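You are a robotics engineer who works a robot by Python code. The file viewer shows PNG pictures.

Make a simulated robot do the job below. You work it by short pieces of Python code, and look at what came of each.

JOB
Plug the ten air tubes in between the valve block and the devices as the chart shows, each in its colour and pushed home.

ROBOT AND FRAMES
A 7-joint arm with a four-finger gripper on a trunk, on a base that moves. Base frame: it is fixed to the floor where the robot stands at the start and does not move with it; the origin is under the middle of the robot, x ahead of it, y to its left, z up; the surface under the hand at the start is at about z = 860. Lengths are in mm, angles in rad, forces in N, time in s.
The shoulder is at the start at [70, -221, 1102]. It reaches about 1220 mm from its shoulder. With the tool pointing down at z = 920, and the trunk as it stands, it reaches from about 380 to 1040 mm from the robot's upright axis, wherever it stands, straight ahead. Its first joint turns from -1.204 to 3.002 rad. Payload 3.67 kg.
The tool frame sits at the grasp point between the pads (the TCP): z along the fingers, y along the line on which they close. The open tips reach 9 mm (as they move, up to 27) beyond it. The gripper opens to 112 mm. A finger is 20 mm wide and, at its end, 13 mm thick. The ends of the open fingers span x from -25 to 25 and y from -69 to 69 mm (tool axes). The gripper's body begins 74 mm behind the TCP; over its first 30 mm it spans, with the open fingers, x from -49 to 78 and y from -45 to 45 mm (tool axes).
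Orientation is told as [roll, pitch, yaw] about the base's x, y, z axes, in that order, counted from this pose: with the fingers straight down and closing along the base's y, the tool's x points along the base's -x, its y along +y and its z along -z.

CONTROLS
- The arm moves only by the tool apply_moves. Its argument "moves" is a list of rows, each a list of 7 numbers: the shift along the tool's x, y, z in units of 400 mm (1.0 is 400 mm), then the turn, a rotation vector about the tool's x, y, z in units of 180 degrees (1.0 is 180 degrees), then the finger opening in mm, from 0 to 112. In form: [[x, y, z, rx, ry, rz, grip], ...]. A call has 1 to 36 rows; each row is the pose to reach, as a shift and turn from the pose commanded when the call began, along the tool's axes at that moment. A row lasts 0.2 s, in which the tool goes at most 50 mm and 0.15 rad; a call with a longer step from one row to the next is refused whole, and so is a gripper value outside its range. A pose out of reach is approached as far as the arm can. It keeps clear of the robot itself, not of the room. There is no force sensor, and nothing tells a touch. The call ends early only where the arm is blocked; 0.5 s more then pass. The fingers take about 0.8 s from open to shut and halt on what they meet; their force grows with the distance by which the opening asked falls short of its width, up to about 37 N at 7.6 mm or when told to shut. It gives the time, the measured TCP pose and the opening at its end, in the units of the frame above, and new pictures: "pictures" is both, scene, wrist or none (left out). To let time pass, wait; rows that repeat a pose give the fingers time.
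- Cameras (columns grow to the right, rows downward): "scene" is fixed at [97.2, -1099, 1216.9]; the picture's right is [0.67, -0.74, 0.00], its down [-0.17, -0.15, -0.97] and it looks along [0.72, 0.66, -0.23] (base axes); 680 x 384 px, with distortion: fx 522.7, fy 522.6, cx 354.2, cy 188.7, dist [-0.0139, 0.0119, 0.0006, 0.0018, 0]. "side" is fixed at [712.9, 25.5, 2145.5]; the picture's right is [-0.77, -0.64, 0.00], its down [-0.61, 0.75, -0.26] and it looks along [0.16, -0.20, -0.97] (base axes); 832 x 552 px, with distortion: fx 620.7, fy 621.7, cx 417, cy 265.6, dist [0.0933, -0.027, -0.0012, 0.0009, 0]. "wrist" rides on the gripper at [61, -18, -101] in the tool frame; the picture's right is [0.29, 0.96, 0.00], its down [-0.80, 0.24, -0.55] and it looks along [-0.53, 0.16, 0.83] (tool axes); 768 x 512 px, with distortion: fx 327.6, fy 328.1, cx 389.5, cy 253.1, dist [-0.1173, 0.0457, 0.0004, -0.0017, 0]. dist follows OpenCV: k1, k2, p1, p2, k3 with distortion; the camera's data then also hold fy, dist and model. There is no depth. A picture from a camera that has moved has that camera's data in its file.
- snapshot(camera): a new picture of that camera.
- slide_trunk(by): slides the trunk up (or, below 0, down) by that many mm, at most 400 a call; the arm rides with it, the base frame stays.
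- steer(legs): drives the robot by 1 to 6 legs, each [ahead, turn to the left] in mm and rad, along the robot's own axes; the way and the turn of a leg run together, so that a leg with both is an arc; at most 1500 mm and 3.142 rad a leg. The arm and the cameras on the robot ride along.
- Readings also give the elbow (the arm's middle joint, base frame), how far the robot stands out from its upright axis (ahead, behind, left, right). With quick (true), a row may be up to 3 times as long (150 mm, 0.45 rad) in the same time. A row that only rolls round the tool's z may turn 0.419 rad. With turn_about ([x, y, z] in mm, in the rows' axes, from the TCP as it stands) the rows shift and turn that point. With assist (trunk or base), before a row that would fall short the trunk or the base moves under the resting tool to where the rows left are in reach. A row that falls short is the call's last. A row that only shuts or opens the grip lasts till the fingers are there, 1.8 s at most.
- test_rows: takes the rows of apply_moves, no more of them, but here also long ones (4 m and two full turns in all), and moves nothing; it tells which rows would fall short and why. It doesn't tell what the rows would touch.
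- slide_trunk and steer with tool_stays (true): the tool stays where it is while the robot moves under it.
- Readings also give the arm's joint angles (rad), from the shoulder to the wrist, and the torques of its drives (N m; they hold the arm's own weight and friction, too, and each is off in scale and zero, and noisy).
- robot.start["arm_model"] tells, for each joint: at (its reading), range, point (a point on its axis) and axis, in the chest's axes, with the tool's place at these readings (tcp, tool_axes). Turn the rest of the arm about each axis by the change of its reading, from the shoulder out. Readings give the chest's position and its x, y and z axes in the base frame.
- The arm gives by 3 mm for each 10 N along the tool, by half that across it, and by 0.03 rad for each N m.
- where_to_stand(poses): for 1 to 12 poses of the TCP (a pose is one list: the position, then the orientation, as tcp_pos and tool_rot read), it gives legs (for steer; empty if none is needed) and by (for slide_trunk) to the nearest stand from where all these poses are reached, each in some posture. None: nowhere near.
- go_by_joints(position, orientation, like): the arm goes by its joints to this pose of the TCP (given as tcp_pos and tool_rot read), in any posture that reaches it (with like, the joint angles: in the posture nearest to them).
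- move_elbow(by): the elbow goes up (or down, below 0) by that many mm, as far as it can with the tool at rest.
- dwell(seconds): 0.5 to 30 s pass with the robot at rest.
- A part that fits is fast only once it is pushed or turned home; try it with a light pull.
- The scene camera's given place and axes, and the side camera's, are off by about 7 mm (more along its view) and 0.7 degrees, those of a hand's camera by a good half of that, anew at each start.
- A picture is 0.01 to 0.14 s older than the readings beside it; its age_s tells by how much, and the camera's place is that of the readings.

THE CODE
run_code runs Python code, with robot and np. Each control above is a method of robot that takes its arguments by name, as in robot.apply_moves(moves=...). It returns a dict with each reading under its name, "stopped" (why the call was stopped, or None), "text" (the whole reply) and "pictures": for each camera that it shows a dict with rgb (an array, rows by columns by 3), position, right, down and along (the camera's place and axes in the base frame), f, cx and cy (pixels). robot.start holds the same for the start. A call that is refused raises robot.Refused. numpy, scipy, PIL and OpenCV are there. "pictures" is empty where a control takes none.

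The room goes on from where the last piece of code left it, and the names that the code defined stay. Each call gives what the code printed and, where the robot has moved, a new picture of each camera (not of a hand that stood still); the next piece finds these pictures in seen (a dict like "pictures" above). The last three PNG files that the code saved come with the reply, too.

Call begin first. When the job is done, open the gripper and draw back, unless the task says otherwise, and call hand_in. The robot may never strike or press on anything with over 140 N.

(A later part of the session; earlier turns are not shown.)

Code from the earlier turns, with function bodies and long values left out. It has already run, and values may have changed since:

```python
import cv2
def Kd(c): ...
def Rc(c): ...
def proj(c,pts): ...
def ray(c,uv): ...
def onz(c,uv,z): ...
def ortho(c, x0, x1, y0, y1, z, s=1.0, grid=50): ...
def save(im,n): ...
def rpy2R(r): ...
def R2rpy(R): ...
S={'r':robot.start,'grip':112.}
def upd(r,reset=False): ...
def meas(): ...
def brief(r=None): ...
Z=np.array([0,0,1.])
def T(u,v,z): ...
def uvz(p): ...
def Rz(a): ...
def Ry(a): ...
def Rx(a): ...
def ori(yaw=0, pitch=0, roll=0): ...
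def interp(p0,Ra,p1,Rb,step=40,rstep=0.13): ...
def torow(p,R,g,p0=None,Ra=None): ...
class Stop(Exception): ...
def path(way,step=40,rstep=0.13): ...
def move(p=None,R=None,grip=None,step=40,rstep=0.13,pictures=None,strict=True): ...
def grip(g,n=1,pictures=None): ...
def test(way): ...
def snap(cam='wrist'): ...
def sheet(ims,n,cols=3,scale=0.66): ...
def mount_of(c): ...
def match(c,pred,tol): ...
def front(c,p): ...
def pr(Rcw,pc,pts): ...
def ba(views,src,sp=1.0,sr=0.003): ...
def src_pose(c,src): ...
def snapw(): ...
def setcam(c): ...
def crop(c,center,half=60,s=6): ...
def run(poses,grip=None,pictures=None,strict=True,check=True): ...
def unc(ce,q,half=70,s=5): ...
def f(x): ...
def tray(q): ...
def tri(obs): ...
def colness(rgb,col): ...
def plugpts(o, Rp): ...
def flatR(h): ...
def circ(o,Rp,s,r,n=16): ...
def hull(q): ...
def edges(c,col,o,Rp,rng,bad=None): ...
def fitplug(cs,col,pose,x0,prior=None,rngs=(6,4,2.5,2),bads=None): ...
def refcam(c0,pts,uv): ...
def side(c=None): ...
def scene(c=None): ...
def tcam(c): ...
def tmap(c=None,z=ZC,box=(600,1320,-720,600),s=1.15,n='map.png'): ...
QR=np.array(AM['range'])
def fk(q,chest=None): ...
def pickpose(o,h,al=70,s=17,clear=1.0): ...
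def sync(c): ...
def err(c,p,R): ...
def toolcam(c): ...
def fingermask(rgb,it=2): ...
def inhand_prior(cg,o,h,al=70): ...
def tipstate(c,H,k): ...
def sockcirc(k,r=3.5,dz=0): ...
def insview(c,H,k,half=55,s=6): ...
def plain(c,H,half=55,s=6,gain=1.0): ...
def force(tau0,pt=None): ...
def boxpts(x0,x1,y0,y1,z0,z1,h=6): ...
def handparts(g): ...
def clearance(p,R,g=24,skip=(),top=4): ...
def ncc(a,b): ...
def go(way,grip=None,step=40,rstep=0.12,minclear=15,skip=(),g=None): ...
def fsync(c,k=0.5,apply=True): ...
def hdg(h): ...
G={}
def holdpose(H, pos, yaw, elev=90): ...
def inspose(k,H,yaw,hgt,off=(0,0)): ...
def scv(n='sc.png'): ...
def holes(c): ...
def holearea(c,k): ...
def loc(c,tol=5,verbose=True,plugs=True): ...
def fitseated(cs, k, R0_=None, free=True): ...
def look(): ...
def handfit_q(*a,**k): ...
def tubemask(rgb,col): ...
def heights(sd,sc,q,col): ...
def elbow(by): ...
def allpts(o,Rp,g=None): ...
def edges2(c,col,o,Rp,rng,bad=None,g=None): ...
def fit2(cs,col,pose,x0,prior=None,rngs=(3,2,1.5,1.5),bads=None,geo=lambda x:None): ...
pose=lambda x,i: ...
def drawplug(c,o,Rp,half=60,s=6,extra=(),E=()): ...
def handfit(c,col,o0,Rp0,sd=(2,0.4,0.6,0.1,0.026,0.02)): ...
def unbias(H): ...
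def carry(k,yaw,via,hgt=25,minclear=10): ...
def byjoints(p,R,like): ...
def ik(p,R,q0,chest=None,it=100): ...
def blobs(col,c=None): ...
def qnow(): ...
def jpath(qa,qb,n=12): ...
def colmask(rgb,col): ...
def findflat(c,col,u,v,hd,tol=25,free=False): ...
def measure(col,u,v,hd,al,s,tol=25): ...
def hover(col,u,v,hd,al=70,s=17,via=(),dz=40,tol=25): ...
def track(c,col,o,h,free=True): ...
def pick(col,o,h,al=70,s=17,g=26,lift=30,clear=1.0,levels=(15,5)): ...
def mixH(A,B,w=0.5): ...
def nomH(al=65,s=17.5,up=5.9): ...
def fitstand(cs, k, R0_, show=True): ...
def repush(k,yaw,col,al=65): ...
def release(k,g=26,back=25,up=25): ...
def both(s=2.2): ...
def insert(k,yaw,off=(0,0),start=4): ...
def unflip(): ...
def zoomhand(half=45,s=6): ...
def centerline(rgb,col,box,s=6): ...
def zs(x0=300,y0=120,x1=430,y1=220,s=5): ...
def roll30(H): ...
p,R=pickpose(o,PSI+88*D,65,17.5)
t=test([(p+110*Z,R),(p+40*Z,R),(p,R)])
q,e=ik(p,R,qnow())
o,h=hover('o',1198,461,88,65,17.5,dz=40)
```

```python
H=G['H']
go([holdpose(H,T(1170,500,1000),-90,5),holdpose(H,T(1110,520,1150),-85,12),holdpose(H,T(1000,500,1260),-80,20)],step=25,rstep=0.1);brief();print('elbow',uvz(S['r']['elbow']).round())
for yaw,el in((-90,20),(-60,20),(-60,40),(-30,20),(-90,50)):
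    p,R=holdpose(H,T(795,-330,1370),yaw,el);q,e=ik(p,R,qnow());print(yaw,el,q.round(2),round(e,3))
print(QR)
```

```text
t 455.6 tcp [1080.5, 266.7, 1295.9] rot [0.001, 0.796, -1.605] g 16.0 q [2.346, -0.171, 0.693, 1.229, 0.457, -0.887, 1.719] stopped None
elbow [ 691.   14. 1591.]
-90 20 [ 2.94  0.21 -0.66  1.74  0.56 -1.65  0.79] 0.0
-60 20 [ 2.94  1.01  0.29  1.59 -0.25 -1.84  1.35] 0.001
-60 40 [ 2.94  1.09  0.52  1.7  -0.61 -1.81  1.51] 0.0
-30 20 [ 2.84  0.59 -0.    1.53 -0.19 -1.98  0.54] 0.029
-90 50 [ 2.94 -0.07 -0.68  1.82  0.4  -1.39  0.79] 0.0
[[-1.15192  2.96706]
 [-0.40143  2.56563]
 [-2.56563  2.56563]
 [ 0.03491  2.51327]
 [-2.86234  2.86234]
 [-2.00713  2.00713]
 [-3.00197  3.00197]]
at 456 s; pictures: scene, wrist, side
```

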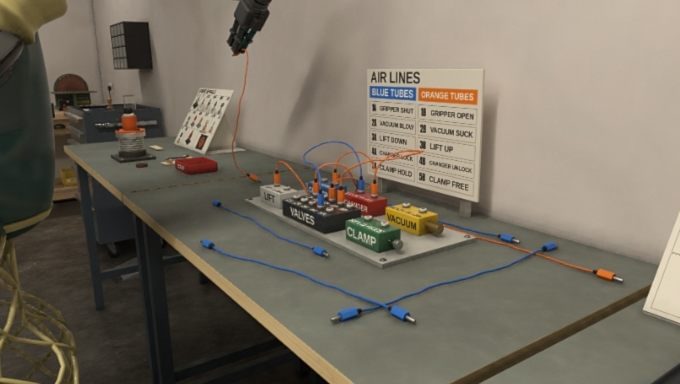

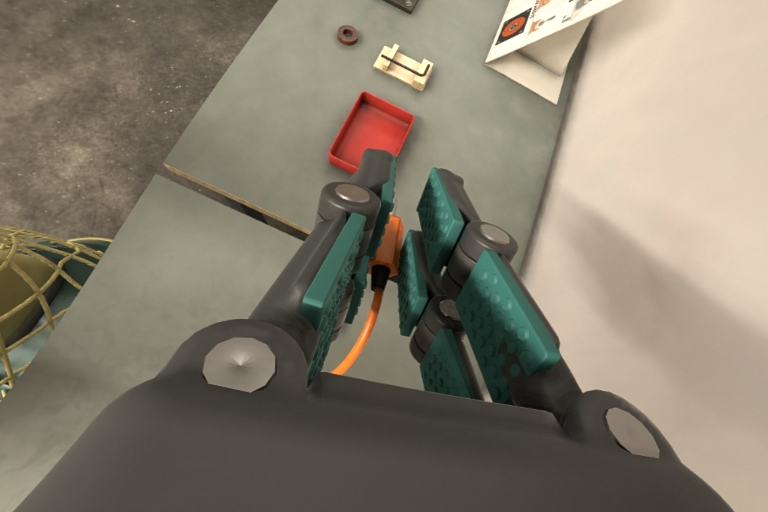

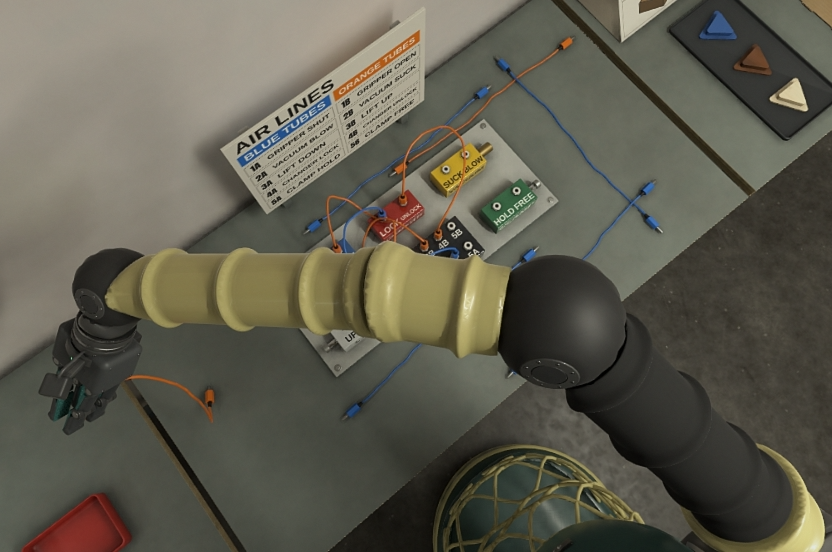

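```python
H=G['H']
go([holdpose(H,T(960,500,1365),-85,30)],step=20,rstep=0.1);a=scene()['rgb'].copy()
way=[holdpose(H,T(810,380,1365),-90,35),holdpose(H,T(795,0,1365),-90,40)]
go(way,step=22,rstep=0.1);brief();print('elbow',uvz(S['r']['elbow']).round())
t=test([holdpose(H,T(795,v,1365),-90,40) for v in(-100,-200,-330)]);print(t['text'])
save(a,'a.png')
```

```text
t 466.1 tcp [776.7, -171.3, 1404.2] rot [-0.001, 0.453, -1.779] g 16.0 q [2.78, 0.815, 0.827, 2.014, -0.503, -1.187, 2.396] stopped None
elbow [ 471. -467. 1598.]
every row is in reach
at 466 s; pictures: scene, wrist, side, a.png
```

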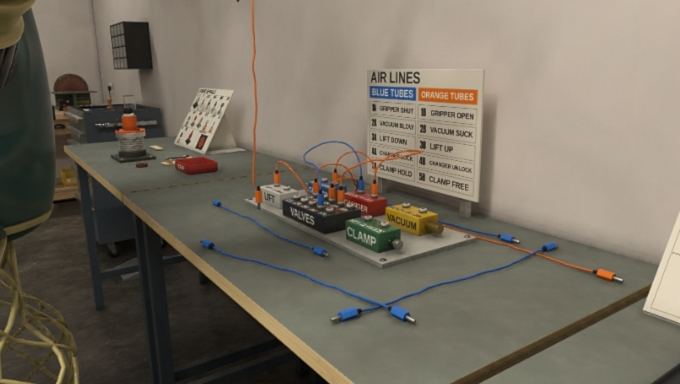

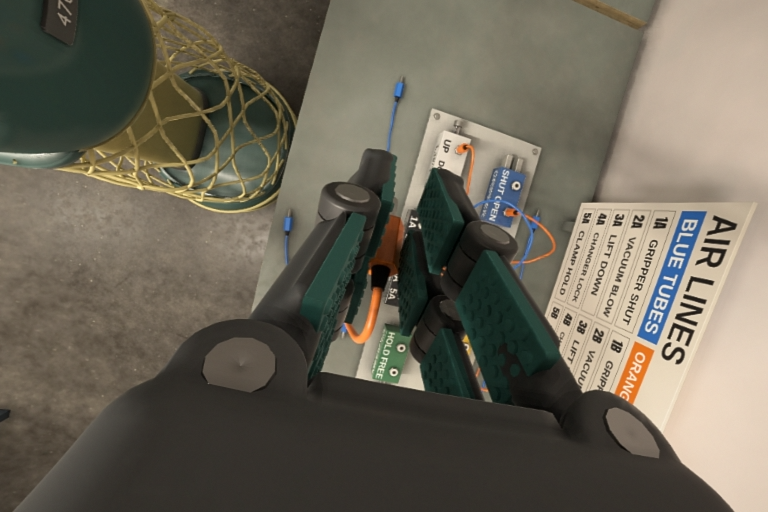

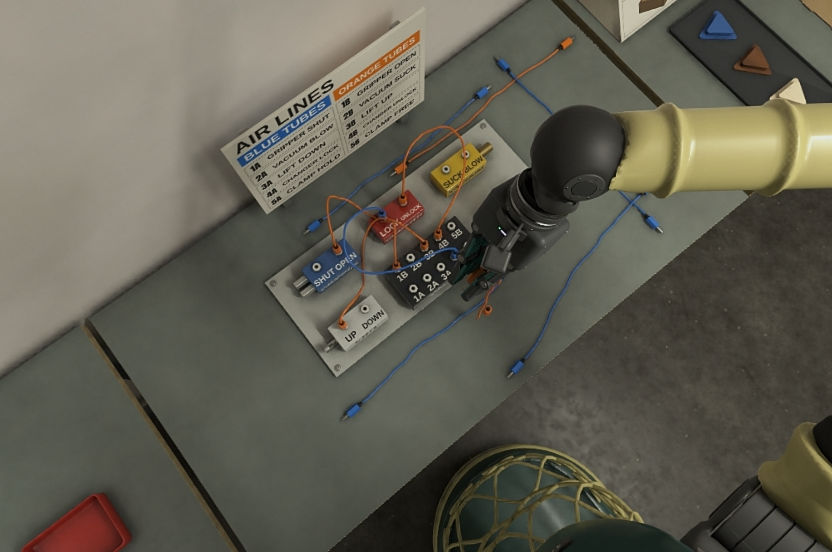

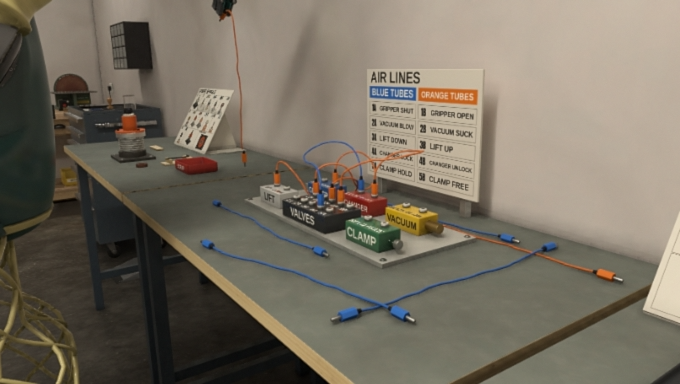

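```python
H=G['H']
print(uvz(tri([(scene(),(259,196)),(side(),(487,310))])[0]).round())
go([holdpose(H,T(800,-330,1365),-90,40)],step=20,rstep=0.1);robot.dwell(seconds=1.0);brief();print('elbow',uvz(S['r']['elbow']).round())
```

```text
[783. -78. 955.]
t 474.3 tcp [712.8, -491.8, 1400.5] rot [-0.001, 0.453, -1.779] g 16.0 q [2.765, 1.312, 0.892, 1.791, -0.789, -1.756, 2.166] stopped None
elbow [ 396. -597. 1393.]
at 475 s; pictures: scene, wrist, side
```

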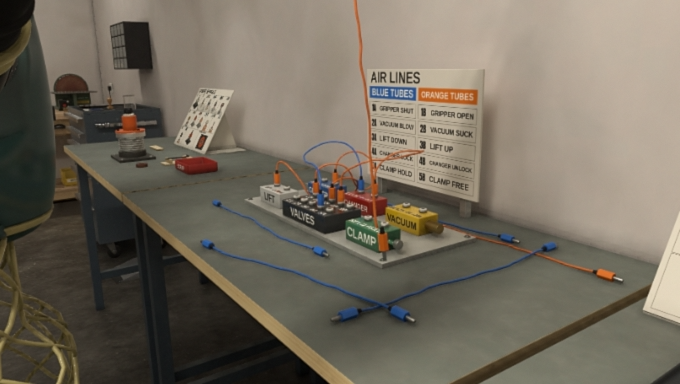

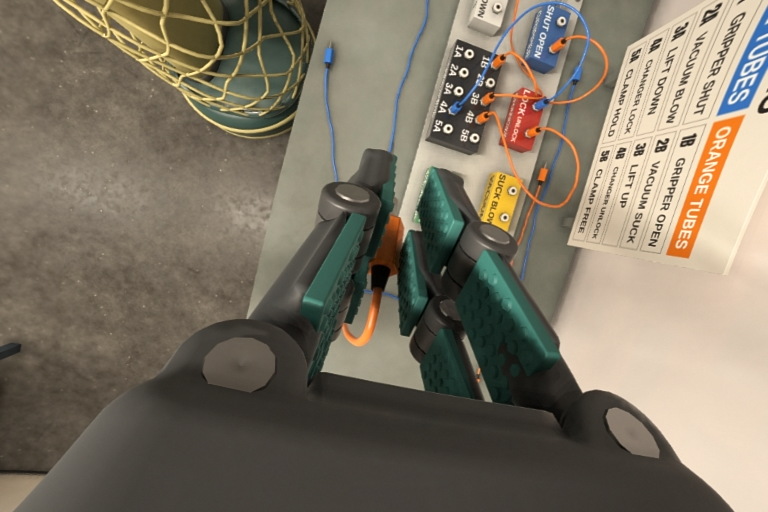

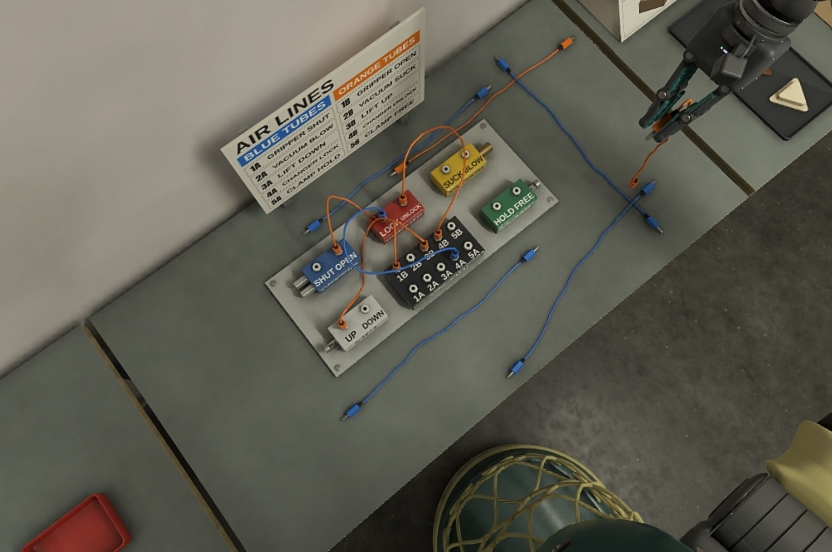

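```python
def hangx():
    im=scene()['rgb'];m=tubemask(im,'o')[222:256,300:420];r_,c_=np.nonzero(m)
    return (round(c_.mean()+300,1),round(r_.mean()+222,1),len(r_)) if len(r_) else None
for i in range(3):
    robot.dwell(seconds=3);xs=[]
    for j in range(4): robot.dwell(seconds=0.5);xs.append(hangx())
    print(xs)
```

```text
[(np.float64(374.1), np.float64(239.3), 174), (np.float64(343.6), np.float64(228.6), 154), (np.float64(374.8), np.float64(238.0), 186), (np.float64(350.9), np.float64(231.6), 157)]
[(np.float64(374.2), np.float64(238.5), 178), (np.float64(347.6), np.float64(230.3), 154), (np.float64(370.4), np.float64(237.9), 183), (np.float64(356.9), np.float64(234.0), 153)]
[(np.float64(371.6), np.float64(237.4), 179), (np.float64(350.1), np.float64(231.6), 157), (np.float64(369.1), np.float64(237.0), 179), (np.float64(356.2), np.float64(234.1), 151)]
at 494 s; pictures: scene, wrist, side
```

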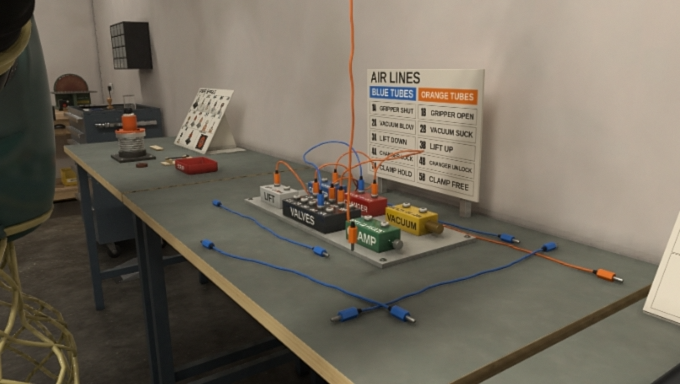

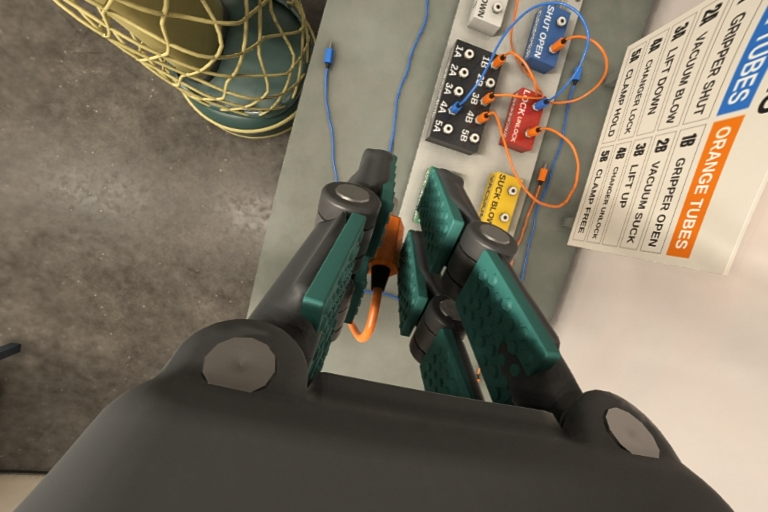

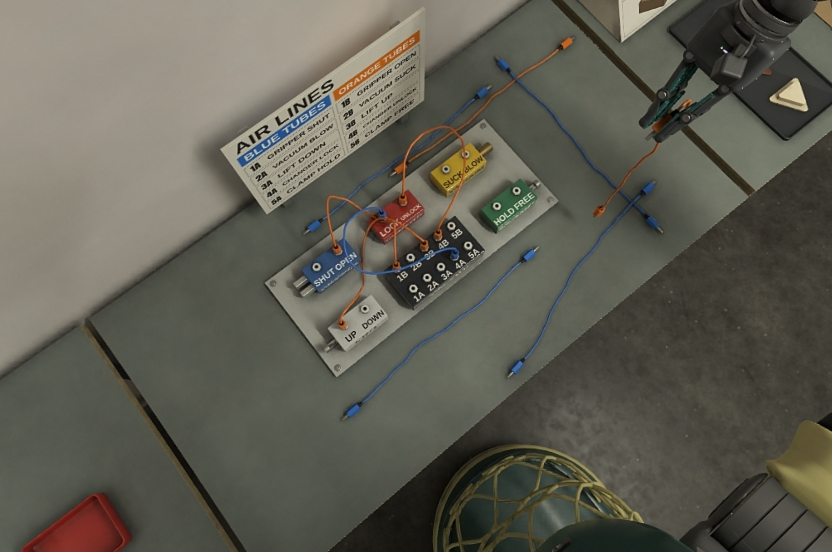

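```python
H=G['H'];robot.dwell(seconds=8)
go([holdpose(H,T(800,-330,1303),-90,40)],step=8)
go([holdpose(H,T(800,-270,1272),-90,42),holdpose(H,T(800,-170,1190),-85,55),holdpose(H,T(805,-90,1090),-70,75)],step=15,rstep=0.08);a=side()['rgb'].copy();brief()
go([holdpose(H,T(830,-40,1000),-30,90)],step=15,rstep=0.08);brief();print('elbow',uvz(S['r']['elbow']).round());save(both(),'x.png')
```

```text
t 513.6 tcp [766.2, -233.6, 1122.5] rot [0.002, -0.154, -1.429] g 16.0 q [2.407, 0.764, 0.81, 2.274, -1.283, -1.26, 2.466] stopped None
t 516.1 tcp [783.6, -189.2, 1028.0] rot [0.004, -0.428, -0.731] g 16.0 q [2.265, 0.574, 0.752, 2.396, -1.824, -1.148, 2.276] stopped None
elbow [ 678. -363. 1520.]
at 516 s; pictures: scene, wrist, side, x.png
```

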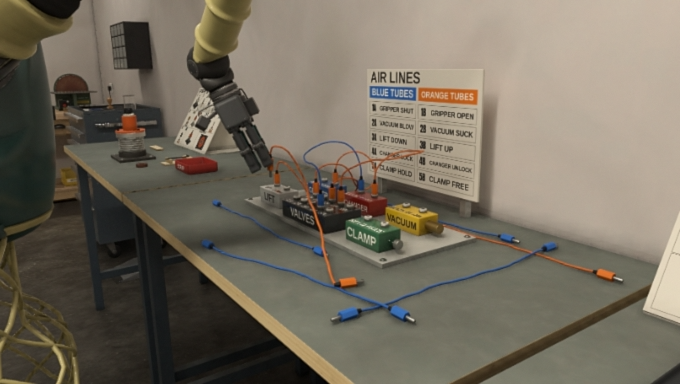

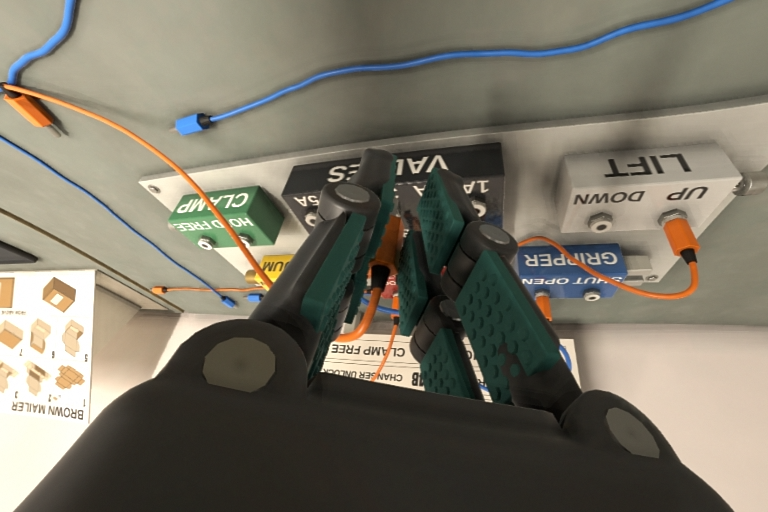

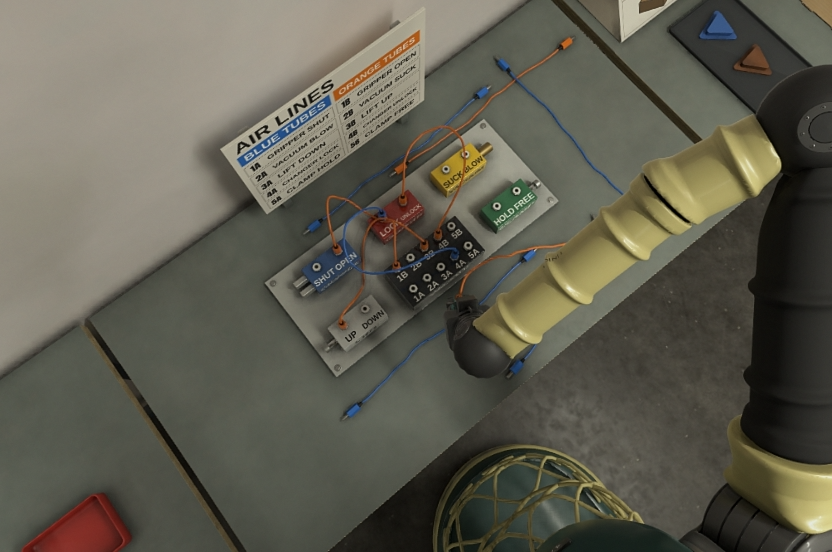

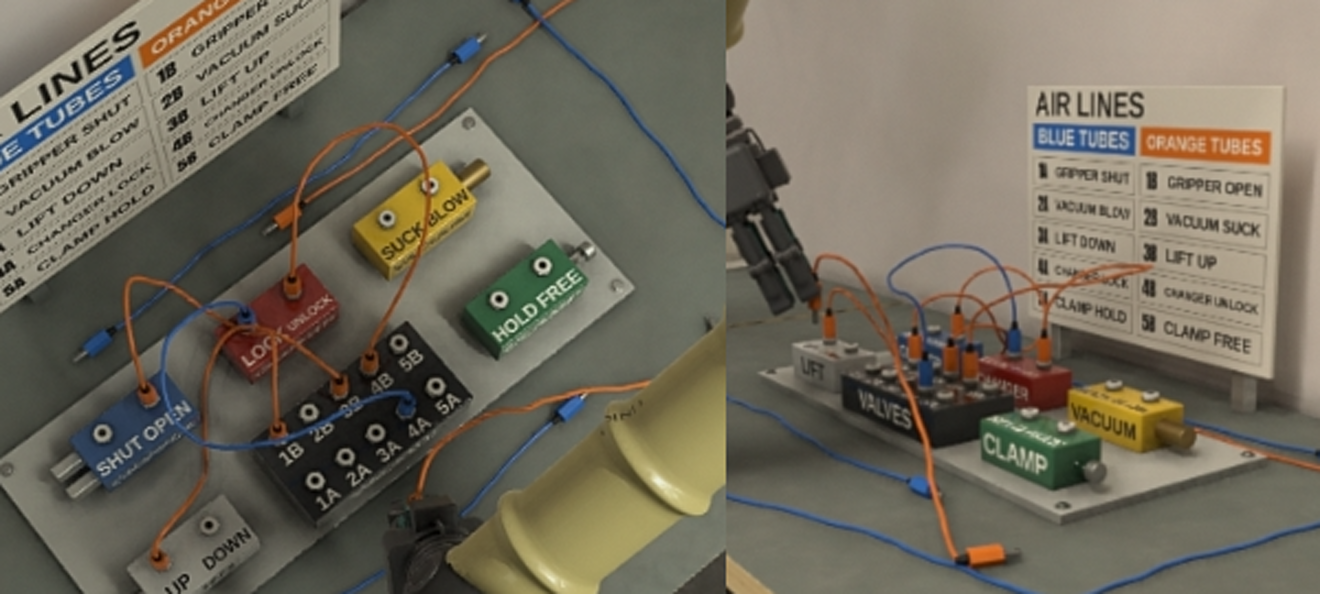

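```python
H=G['H']
go([holdpose(H,T(850,20,1010),-35,90),holdpose(H,T(860,70,1020),-40,90)],step=12,rstep=0.08);a=scene()['rgb'].copy()
go([holdpose(H,T(860,-37,1010),-15,90)],step=12,rstep=0.08);brief();save(a,'a.png');blobs('o')
```

```text
t 521.5 tcp [810.4, -199.8, 1037.2] rot [0.009, -0.431, -0.473] g 16.0 q [2.272, 0.644, 0.74, 2.372, -1.89, -1.063, 1.981] stopped None
o [1151. -158.] axis 96 1025
o [1148. -643.] axis 98 1118
o [1145. -305.] axis 49 254
o [ 979. -121.] axis 69 239
o [ 823. -295.] axis 69 1033
at 522 s; pictures: scene, wrist, side, a.png
```

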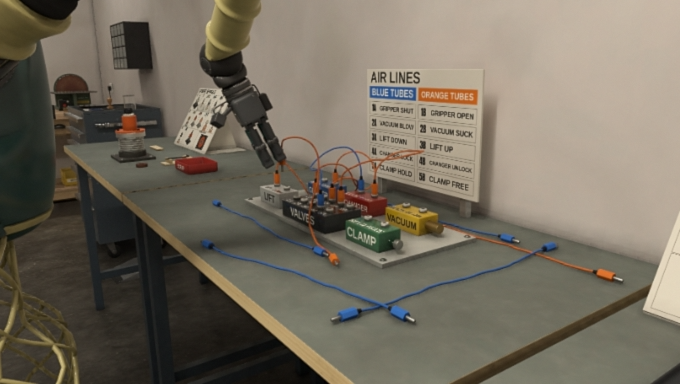

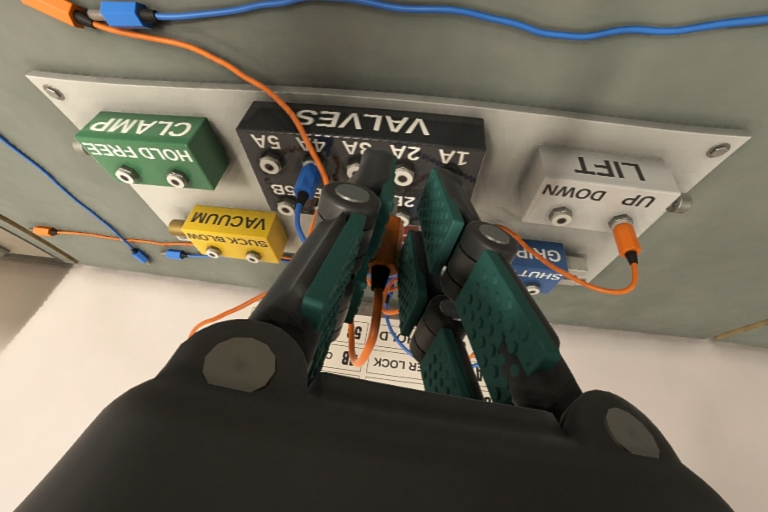

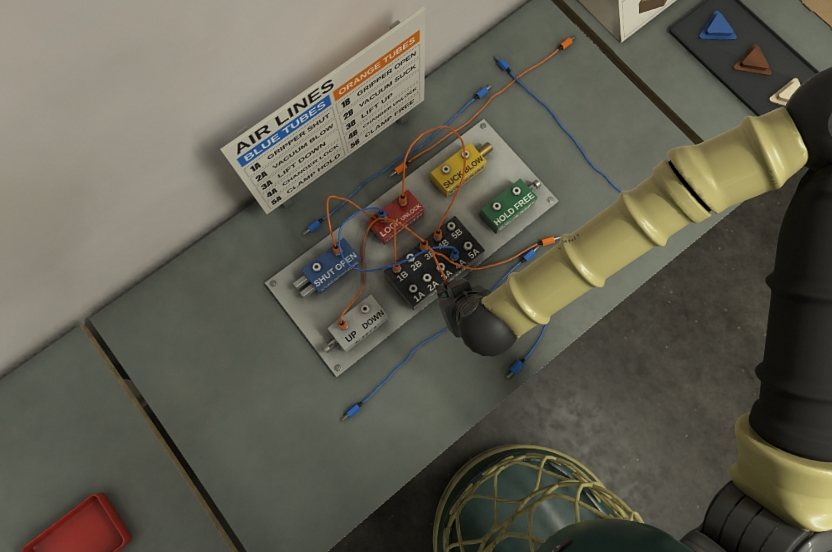

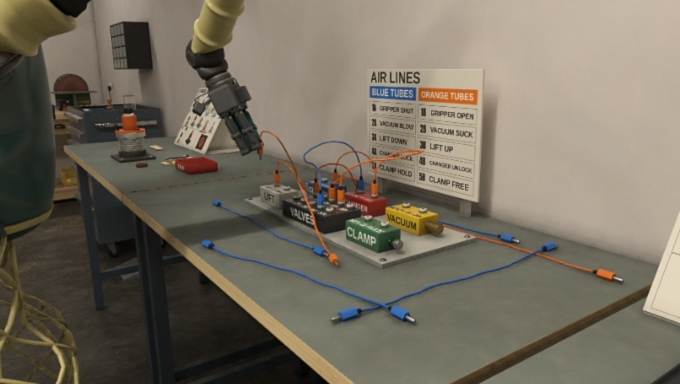

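```python
c=carry('2B',-5,[(915,-37,965,-8,90)],hgt=14,minclear=3)
save(both(),'x.png')
```

```text
final clear [(4.0, 'finger', '2A'), (4.8, 'finger', 'valve'), (6.3, 'finger', '1B')]
t 523.2 tcp [913.8, -226.4, 976.4] rot [0.004, -0.425, -0.295] g 16.0 q [2.143, 0.613, 0.696, 2.129, -1.937, -0.885, 1.689] stopped None
elbow [ 696. -381. 1468.]
(array([-0.45370539, -0.15618705, 10.73575004]), array([-0.1 ,  0.38])) 7
hand: shift [ 0.38 -0.24  0.06] turn deg [ 2.1 -0.6 -0.5] res 0.22 82 tip [-5.2   0.51 53.28]
was [-5.66  0.18 53.35]
at 524 s; pictures: scene, wrist, side, sc.png, b.png, x.png
```

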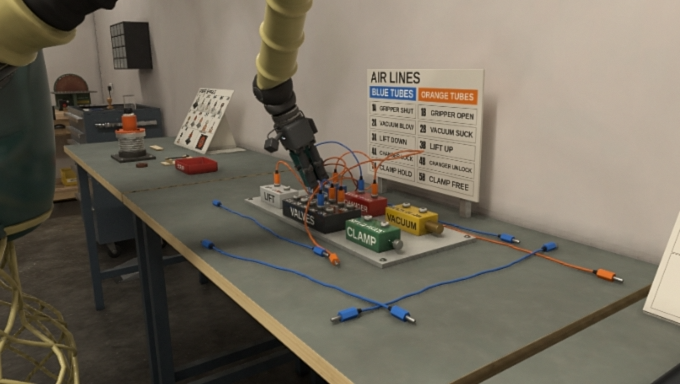

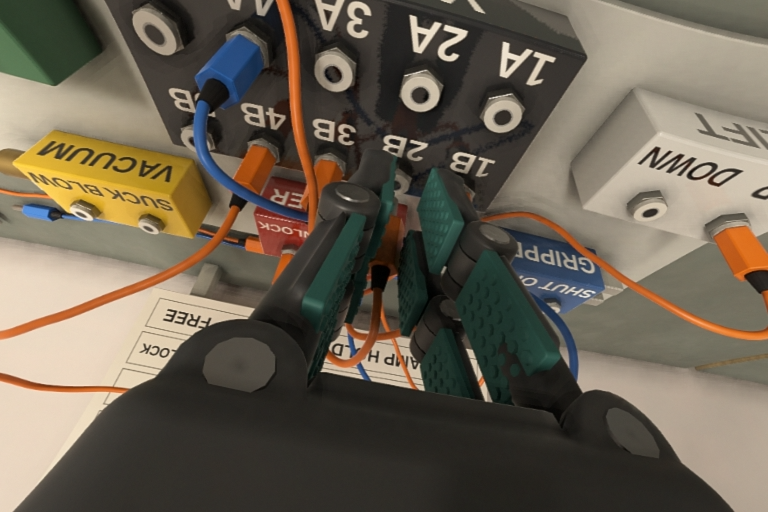

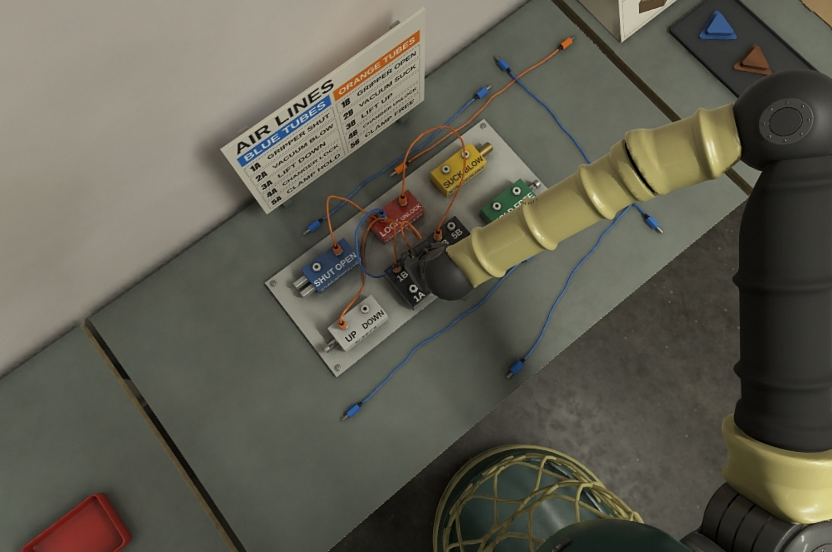

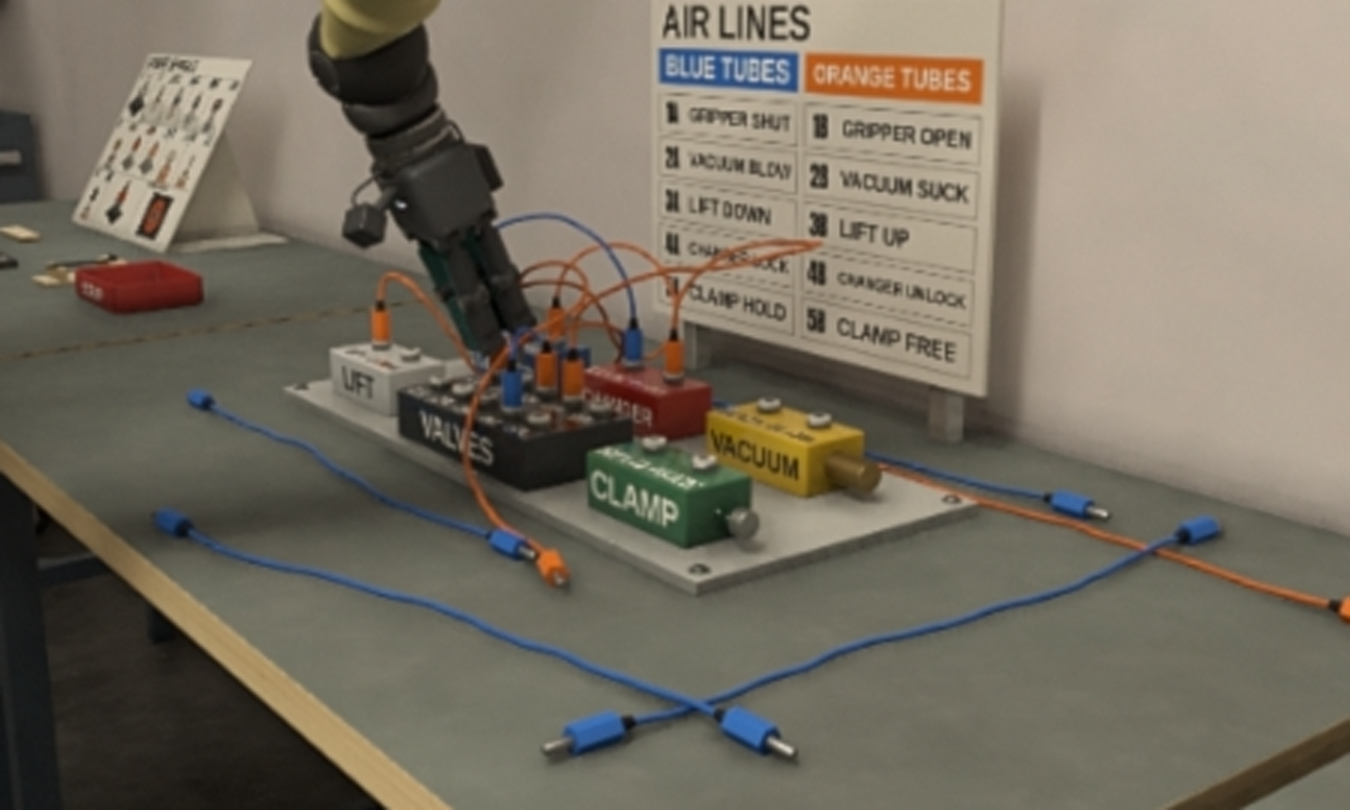

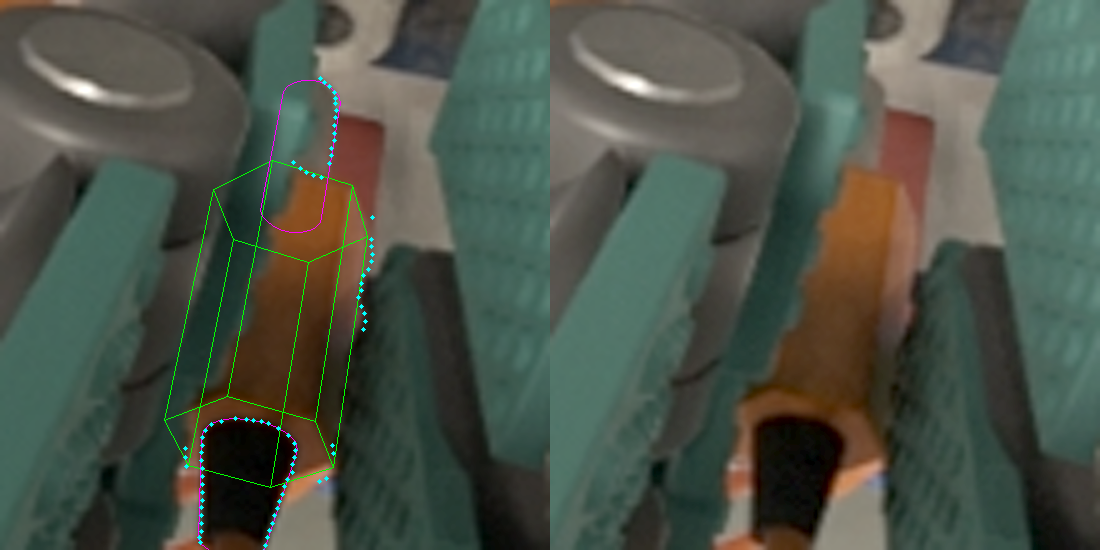

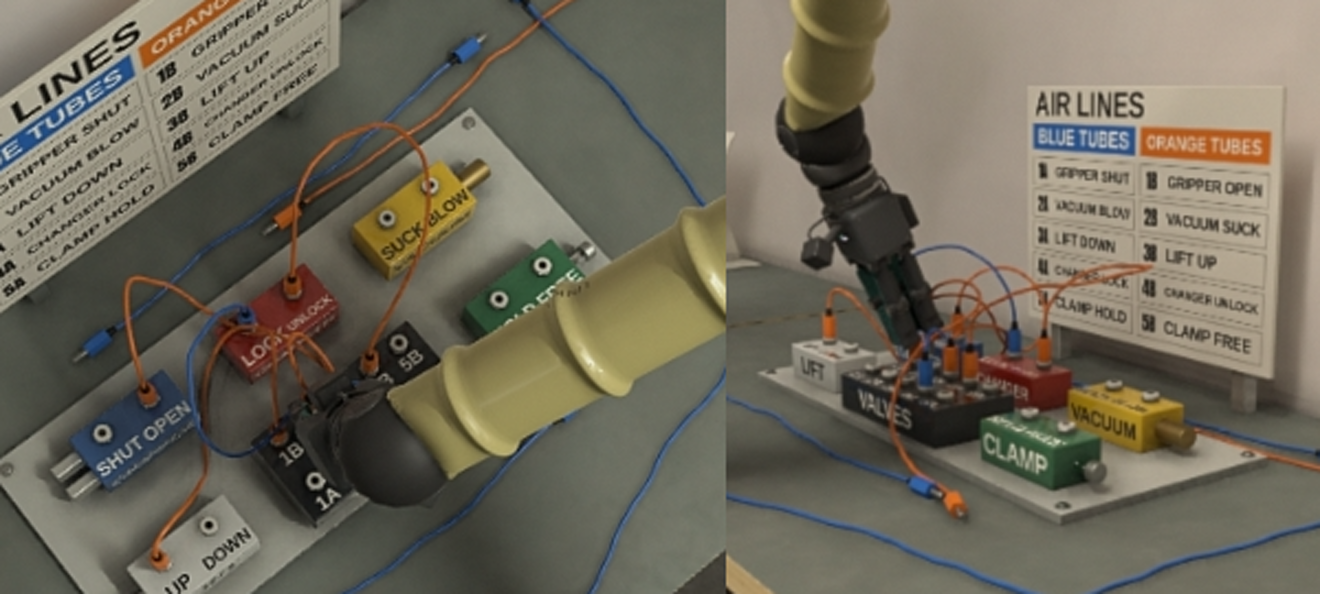

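```python
c=look();sc=scene();sd=side()
a=cv2.resize(sc['rgb'][145:215,285:365],None,fx=10,fy=10,interpolation=cv2.INTER_CUBIC)
b=cv2.resize(sd['rgb'][215:285,365:445],None,fx=10,fy=10,interpolation=cv2.INTER_CUBIC)
save(np.hstack([a,b]),'x.png')
save(cv2.resize(c['rgb'][120:390,240:600],None,fx=4,fy=4,interpolation=cv2.INTER_CUBIC),'a.png')
```

```text
at 524 s; pictures: x.png, a.png
```

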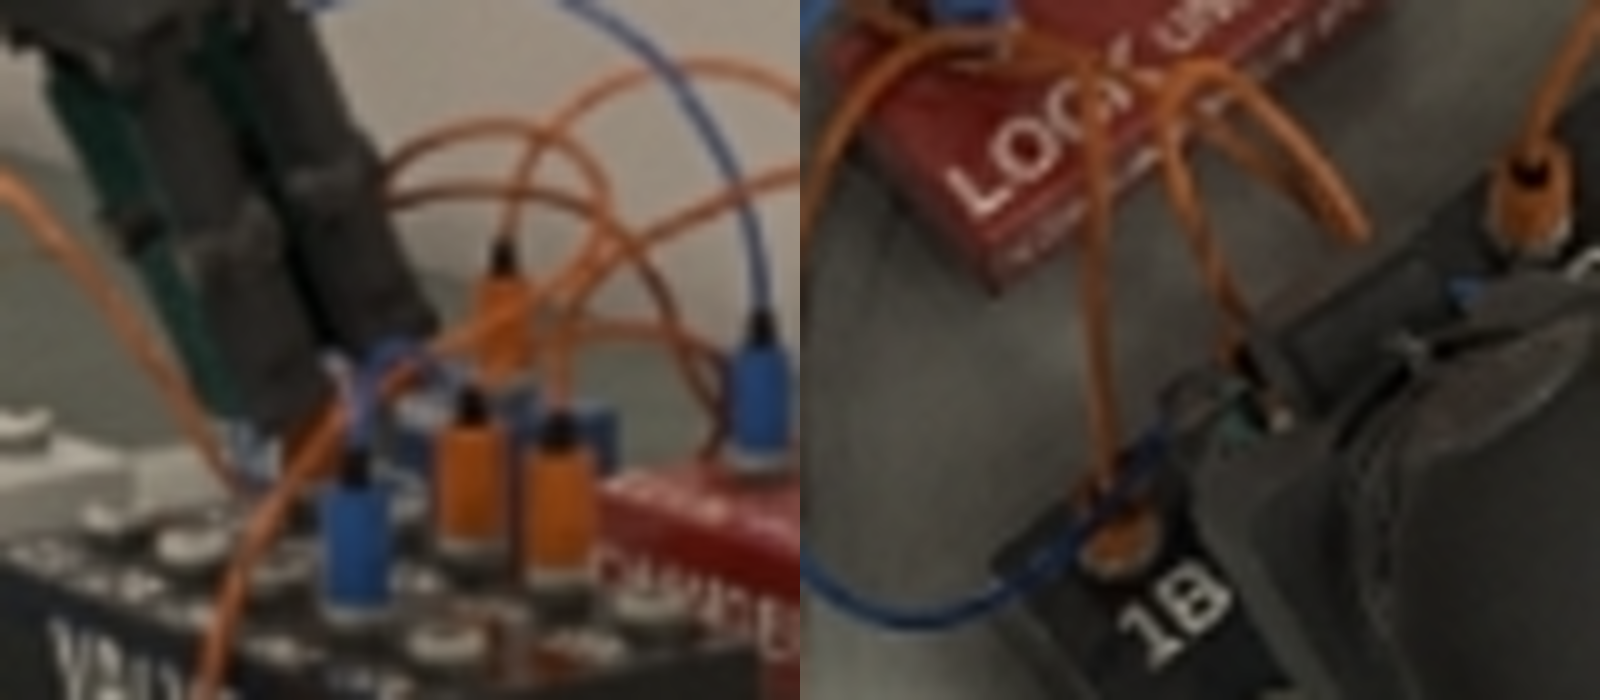

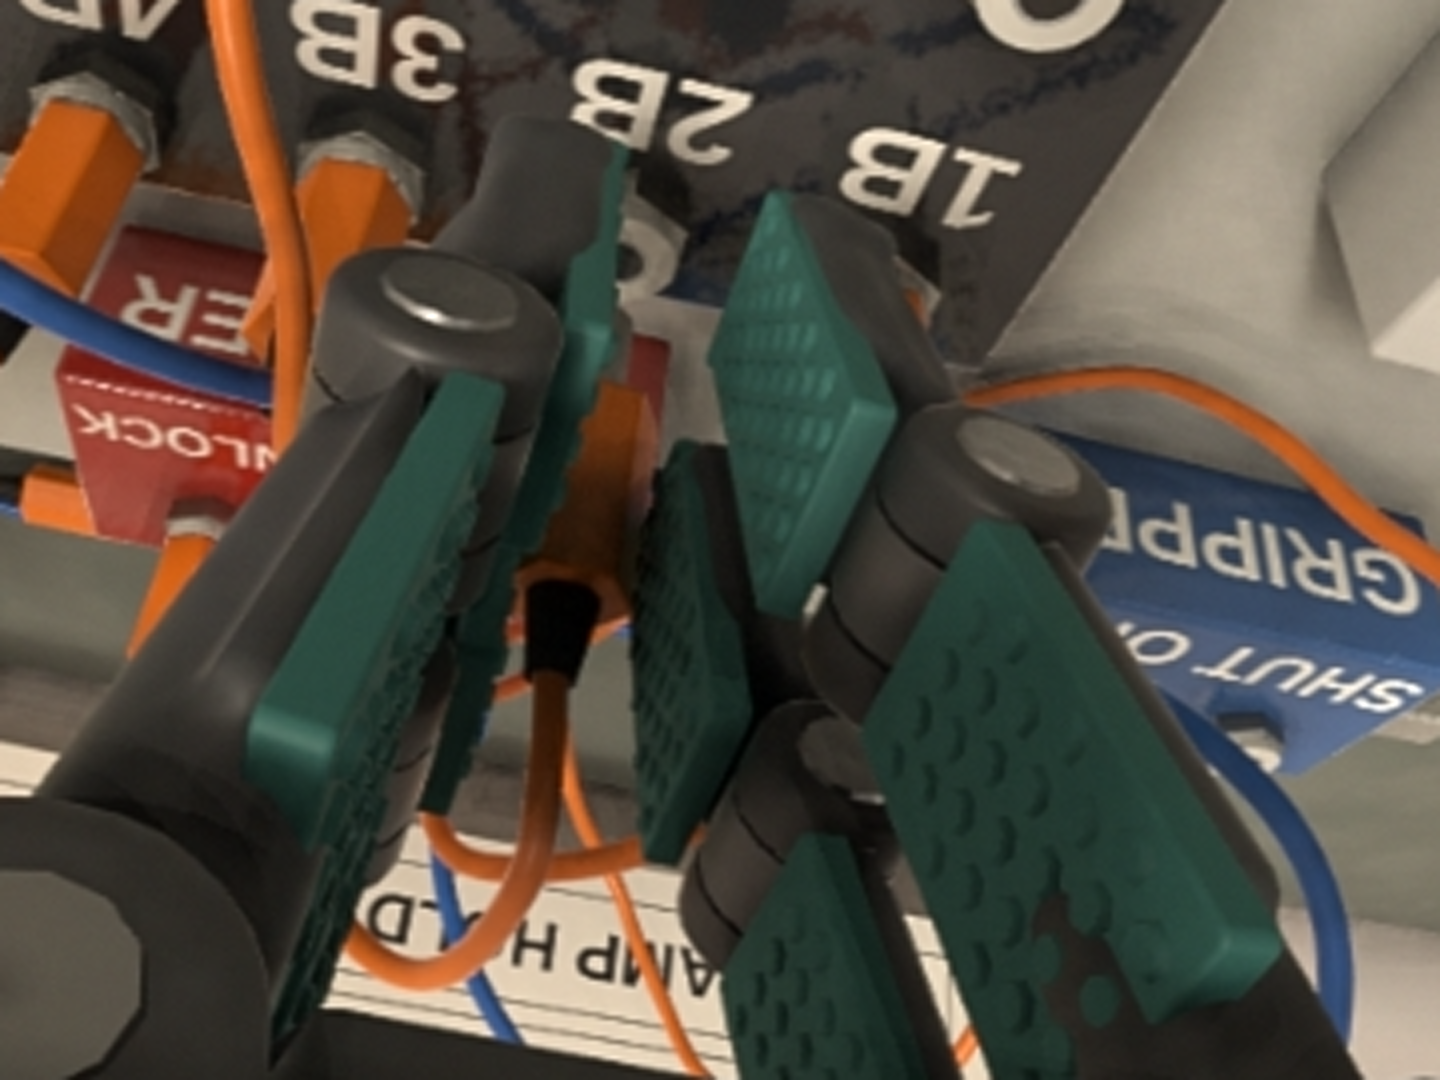

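```python
H=G['H'];ims=[]
def zs2(): return cv2.resize(scene()['rgb'][130:230,270:380],None,fx=6,fy=6,interpolation=cv2.INTER_CUBIC)
for w in ((945,-37,950),(915,-37,950),(885,-37,945)):
    go([holdpose(H,T(*w),-5,90)],step=12,minclear=3);ims.append(zs2())
sheet(ims,'a.png',3,0.85)
```

```text
at 527 s; pictures: scene, wrist, side, a.png
```

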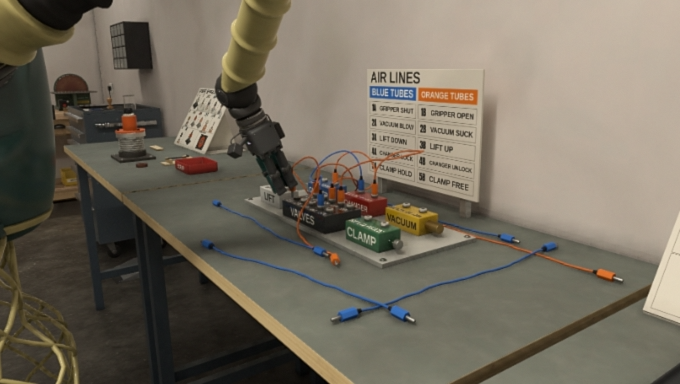

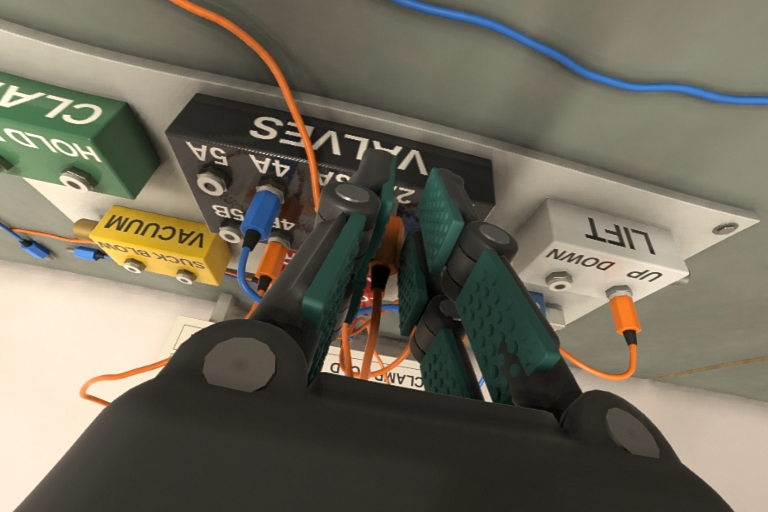

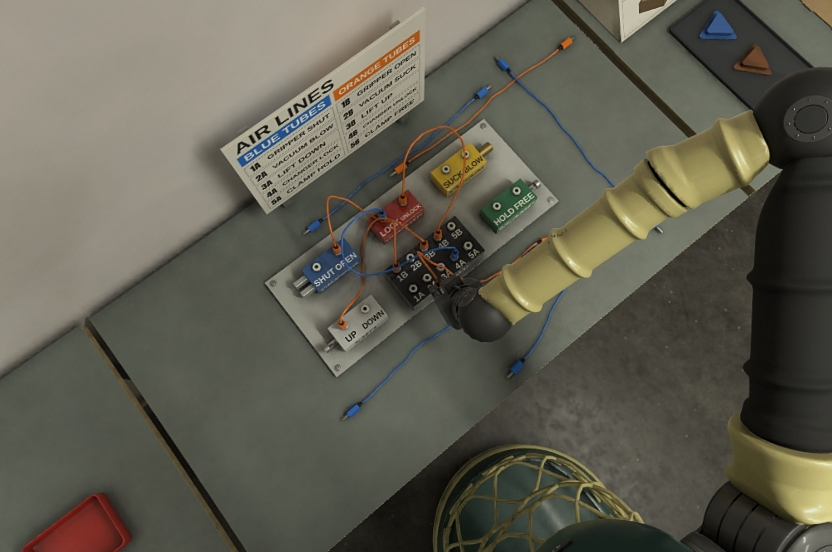

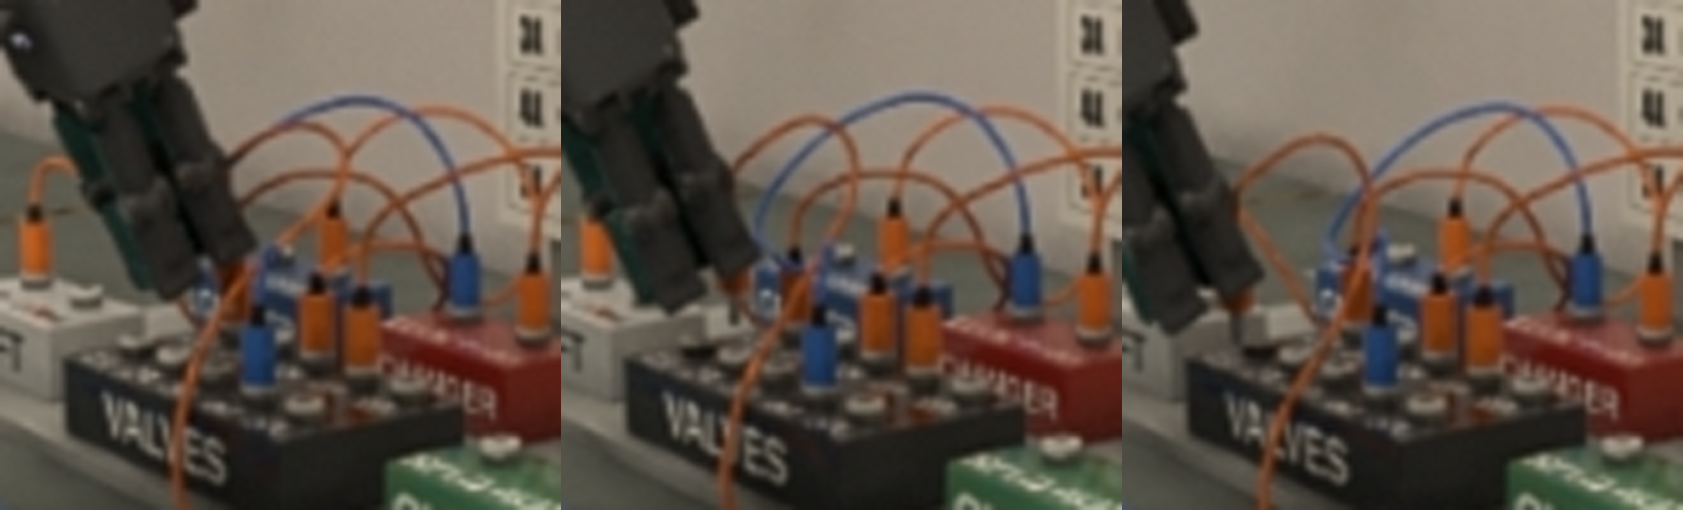

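```python
H=G['H']
go([holdpose(H,T(850,-50,1000),-20,90),holdpose(H,T(820,-140,1130),-55,75),holdpose(H,T(805,-210,1260),-75,55)],step=20,rstep=0.08,minclear=5);a=scene()['rgb'].copy()
go([holdpose(H,T(800,-220,1345),-80,50)],step=8,rstep=0.08);brief();save(a,'a.png');save(both(),'x.png')
```

```text
t 534.4 tcp [736.7, -380.7, 1381.7] rot [0.003, 0.275, -1.598] g 16.0 q [2.702, 1.134, 0.916, 1.934, -0.803, -1.653, 2.15] stopped None
at 535 s; pictures: scene, wrist, side, a.png, x.png
```

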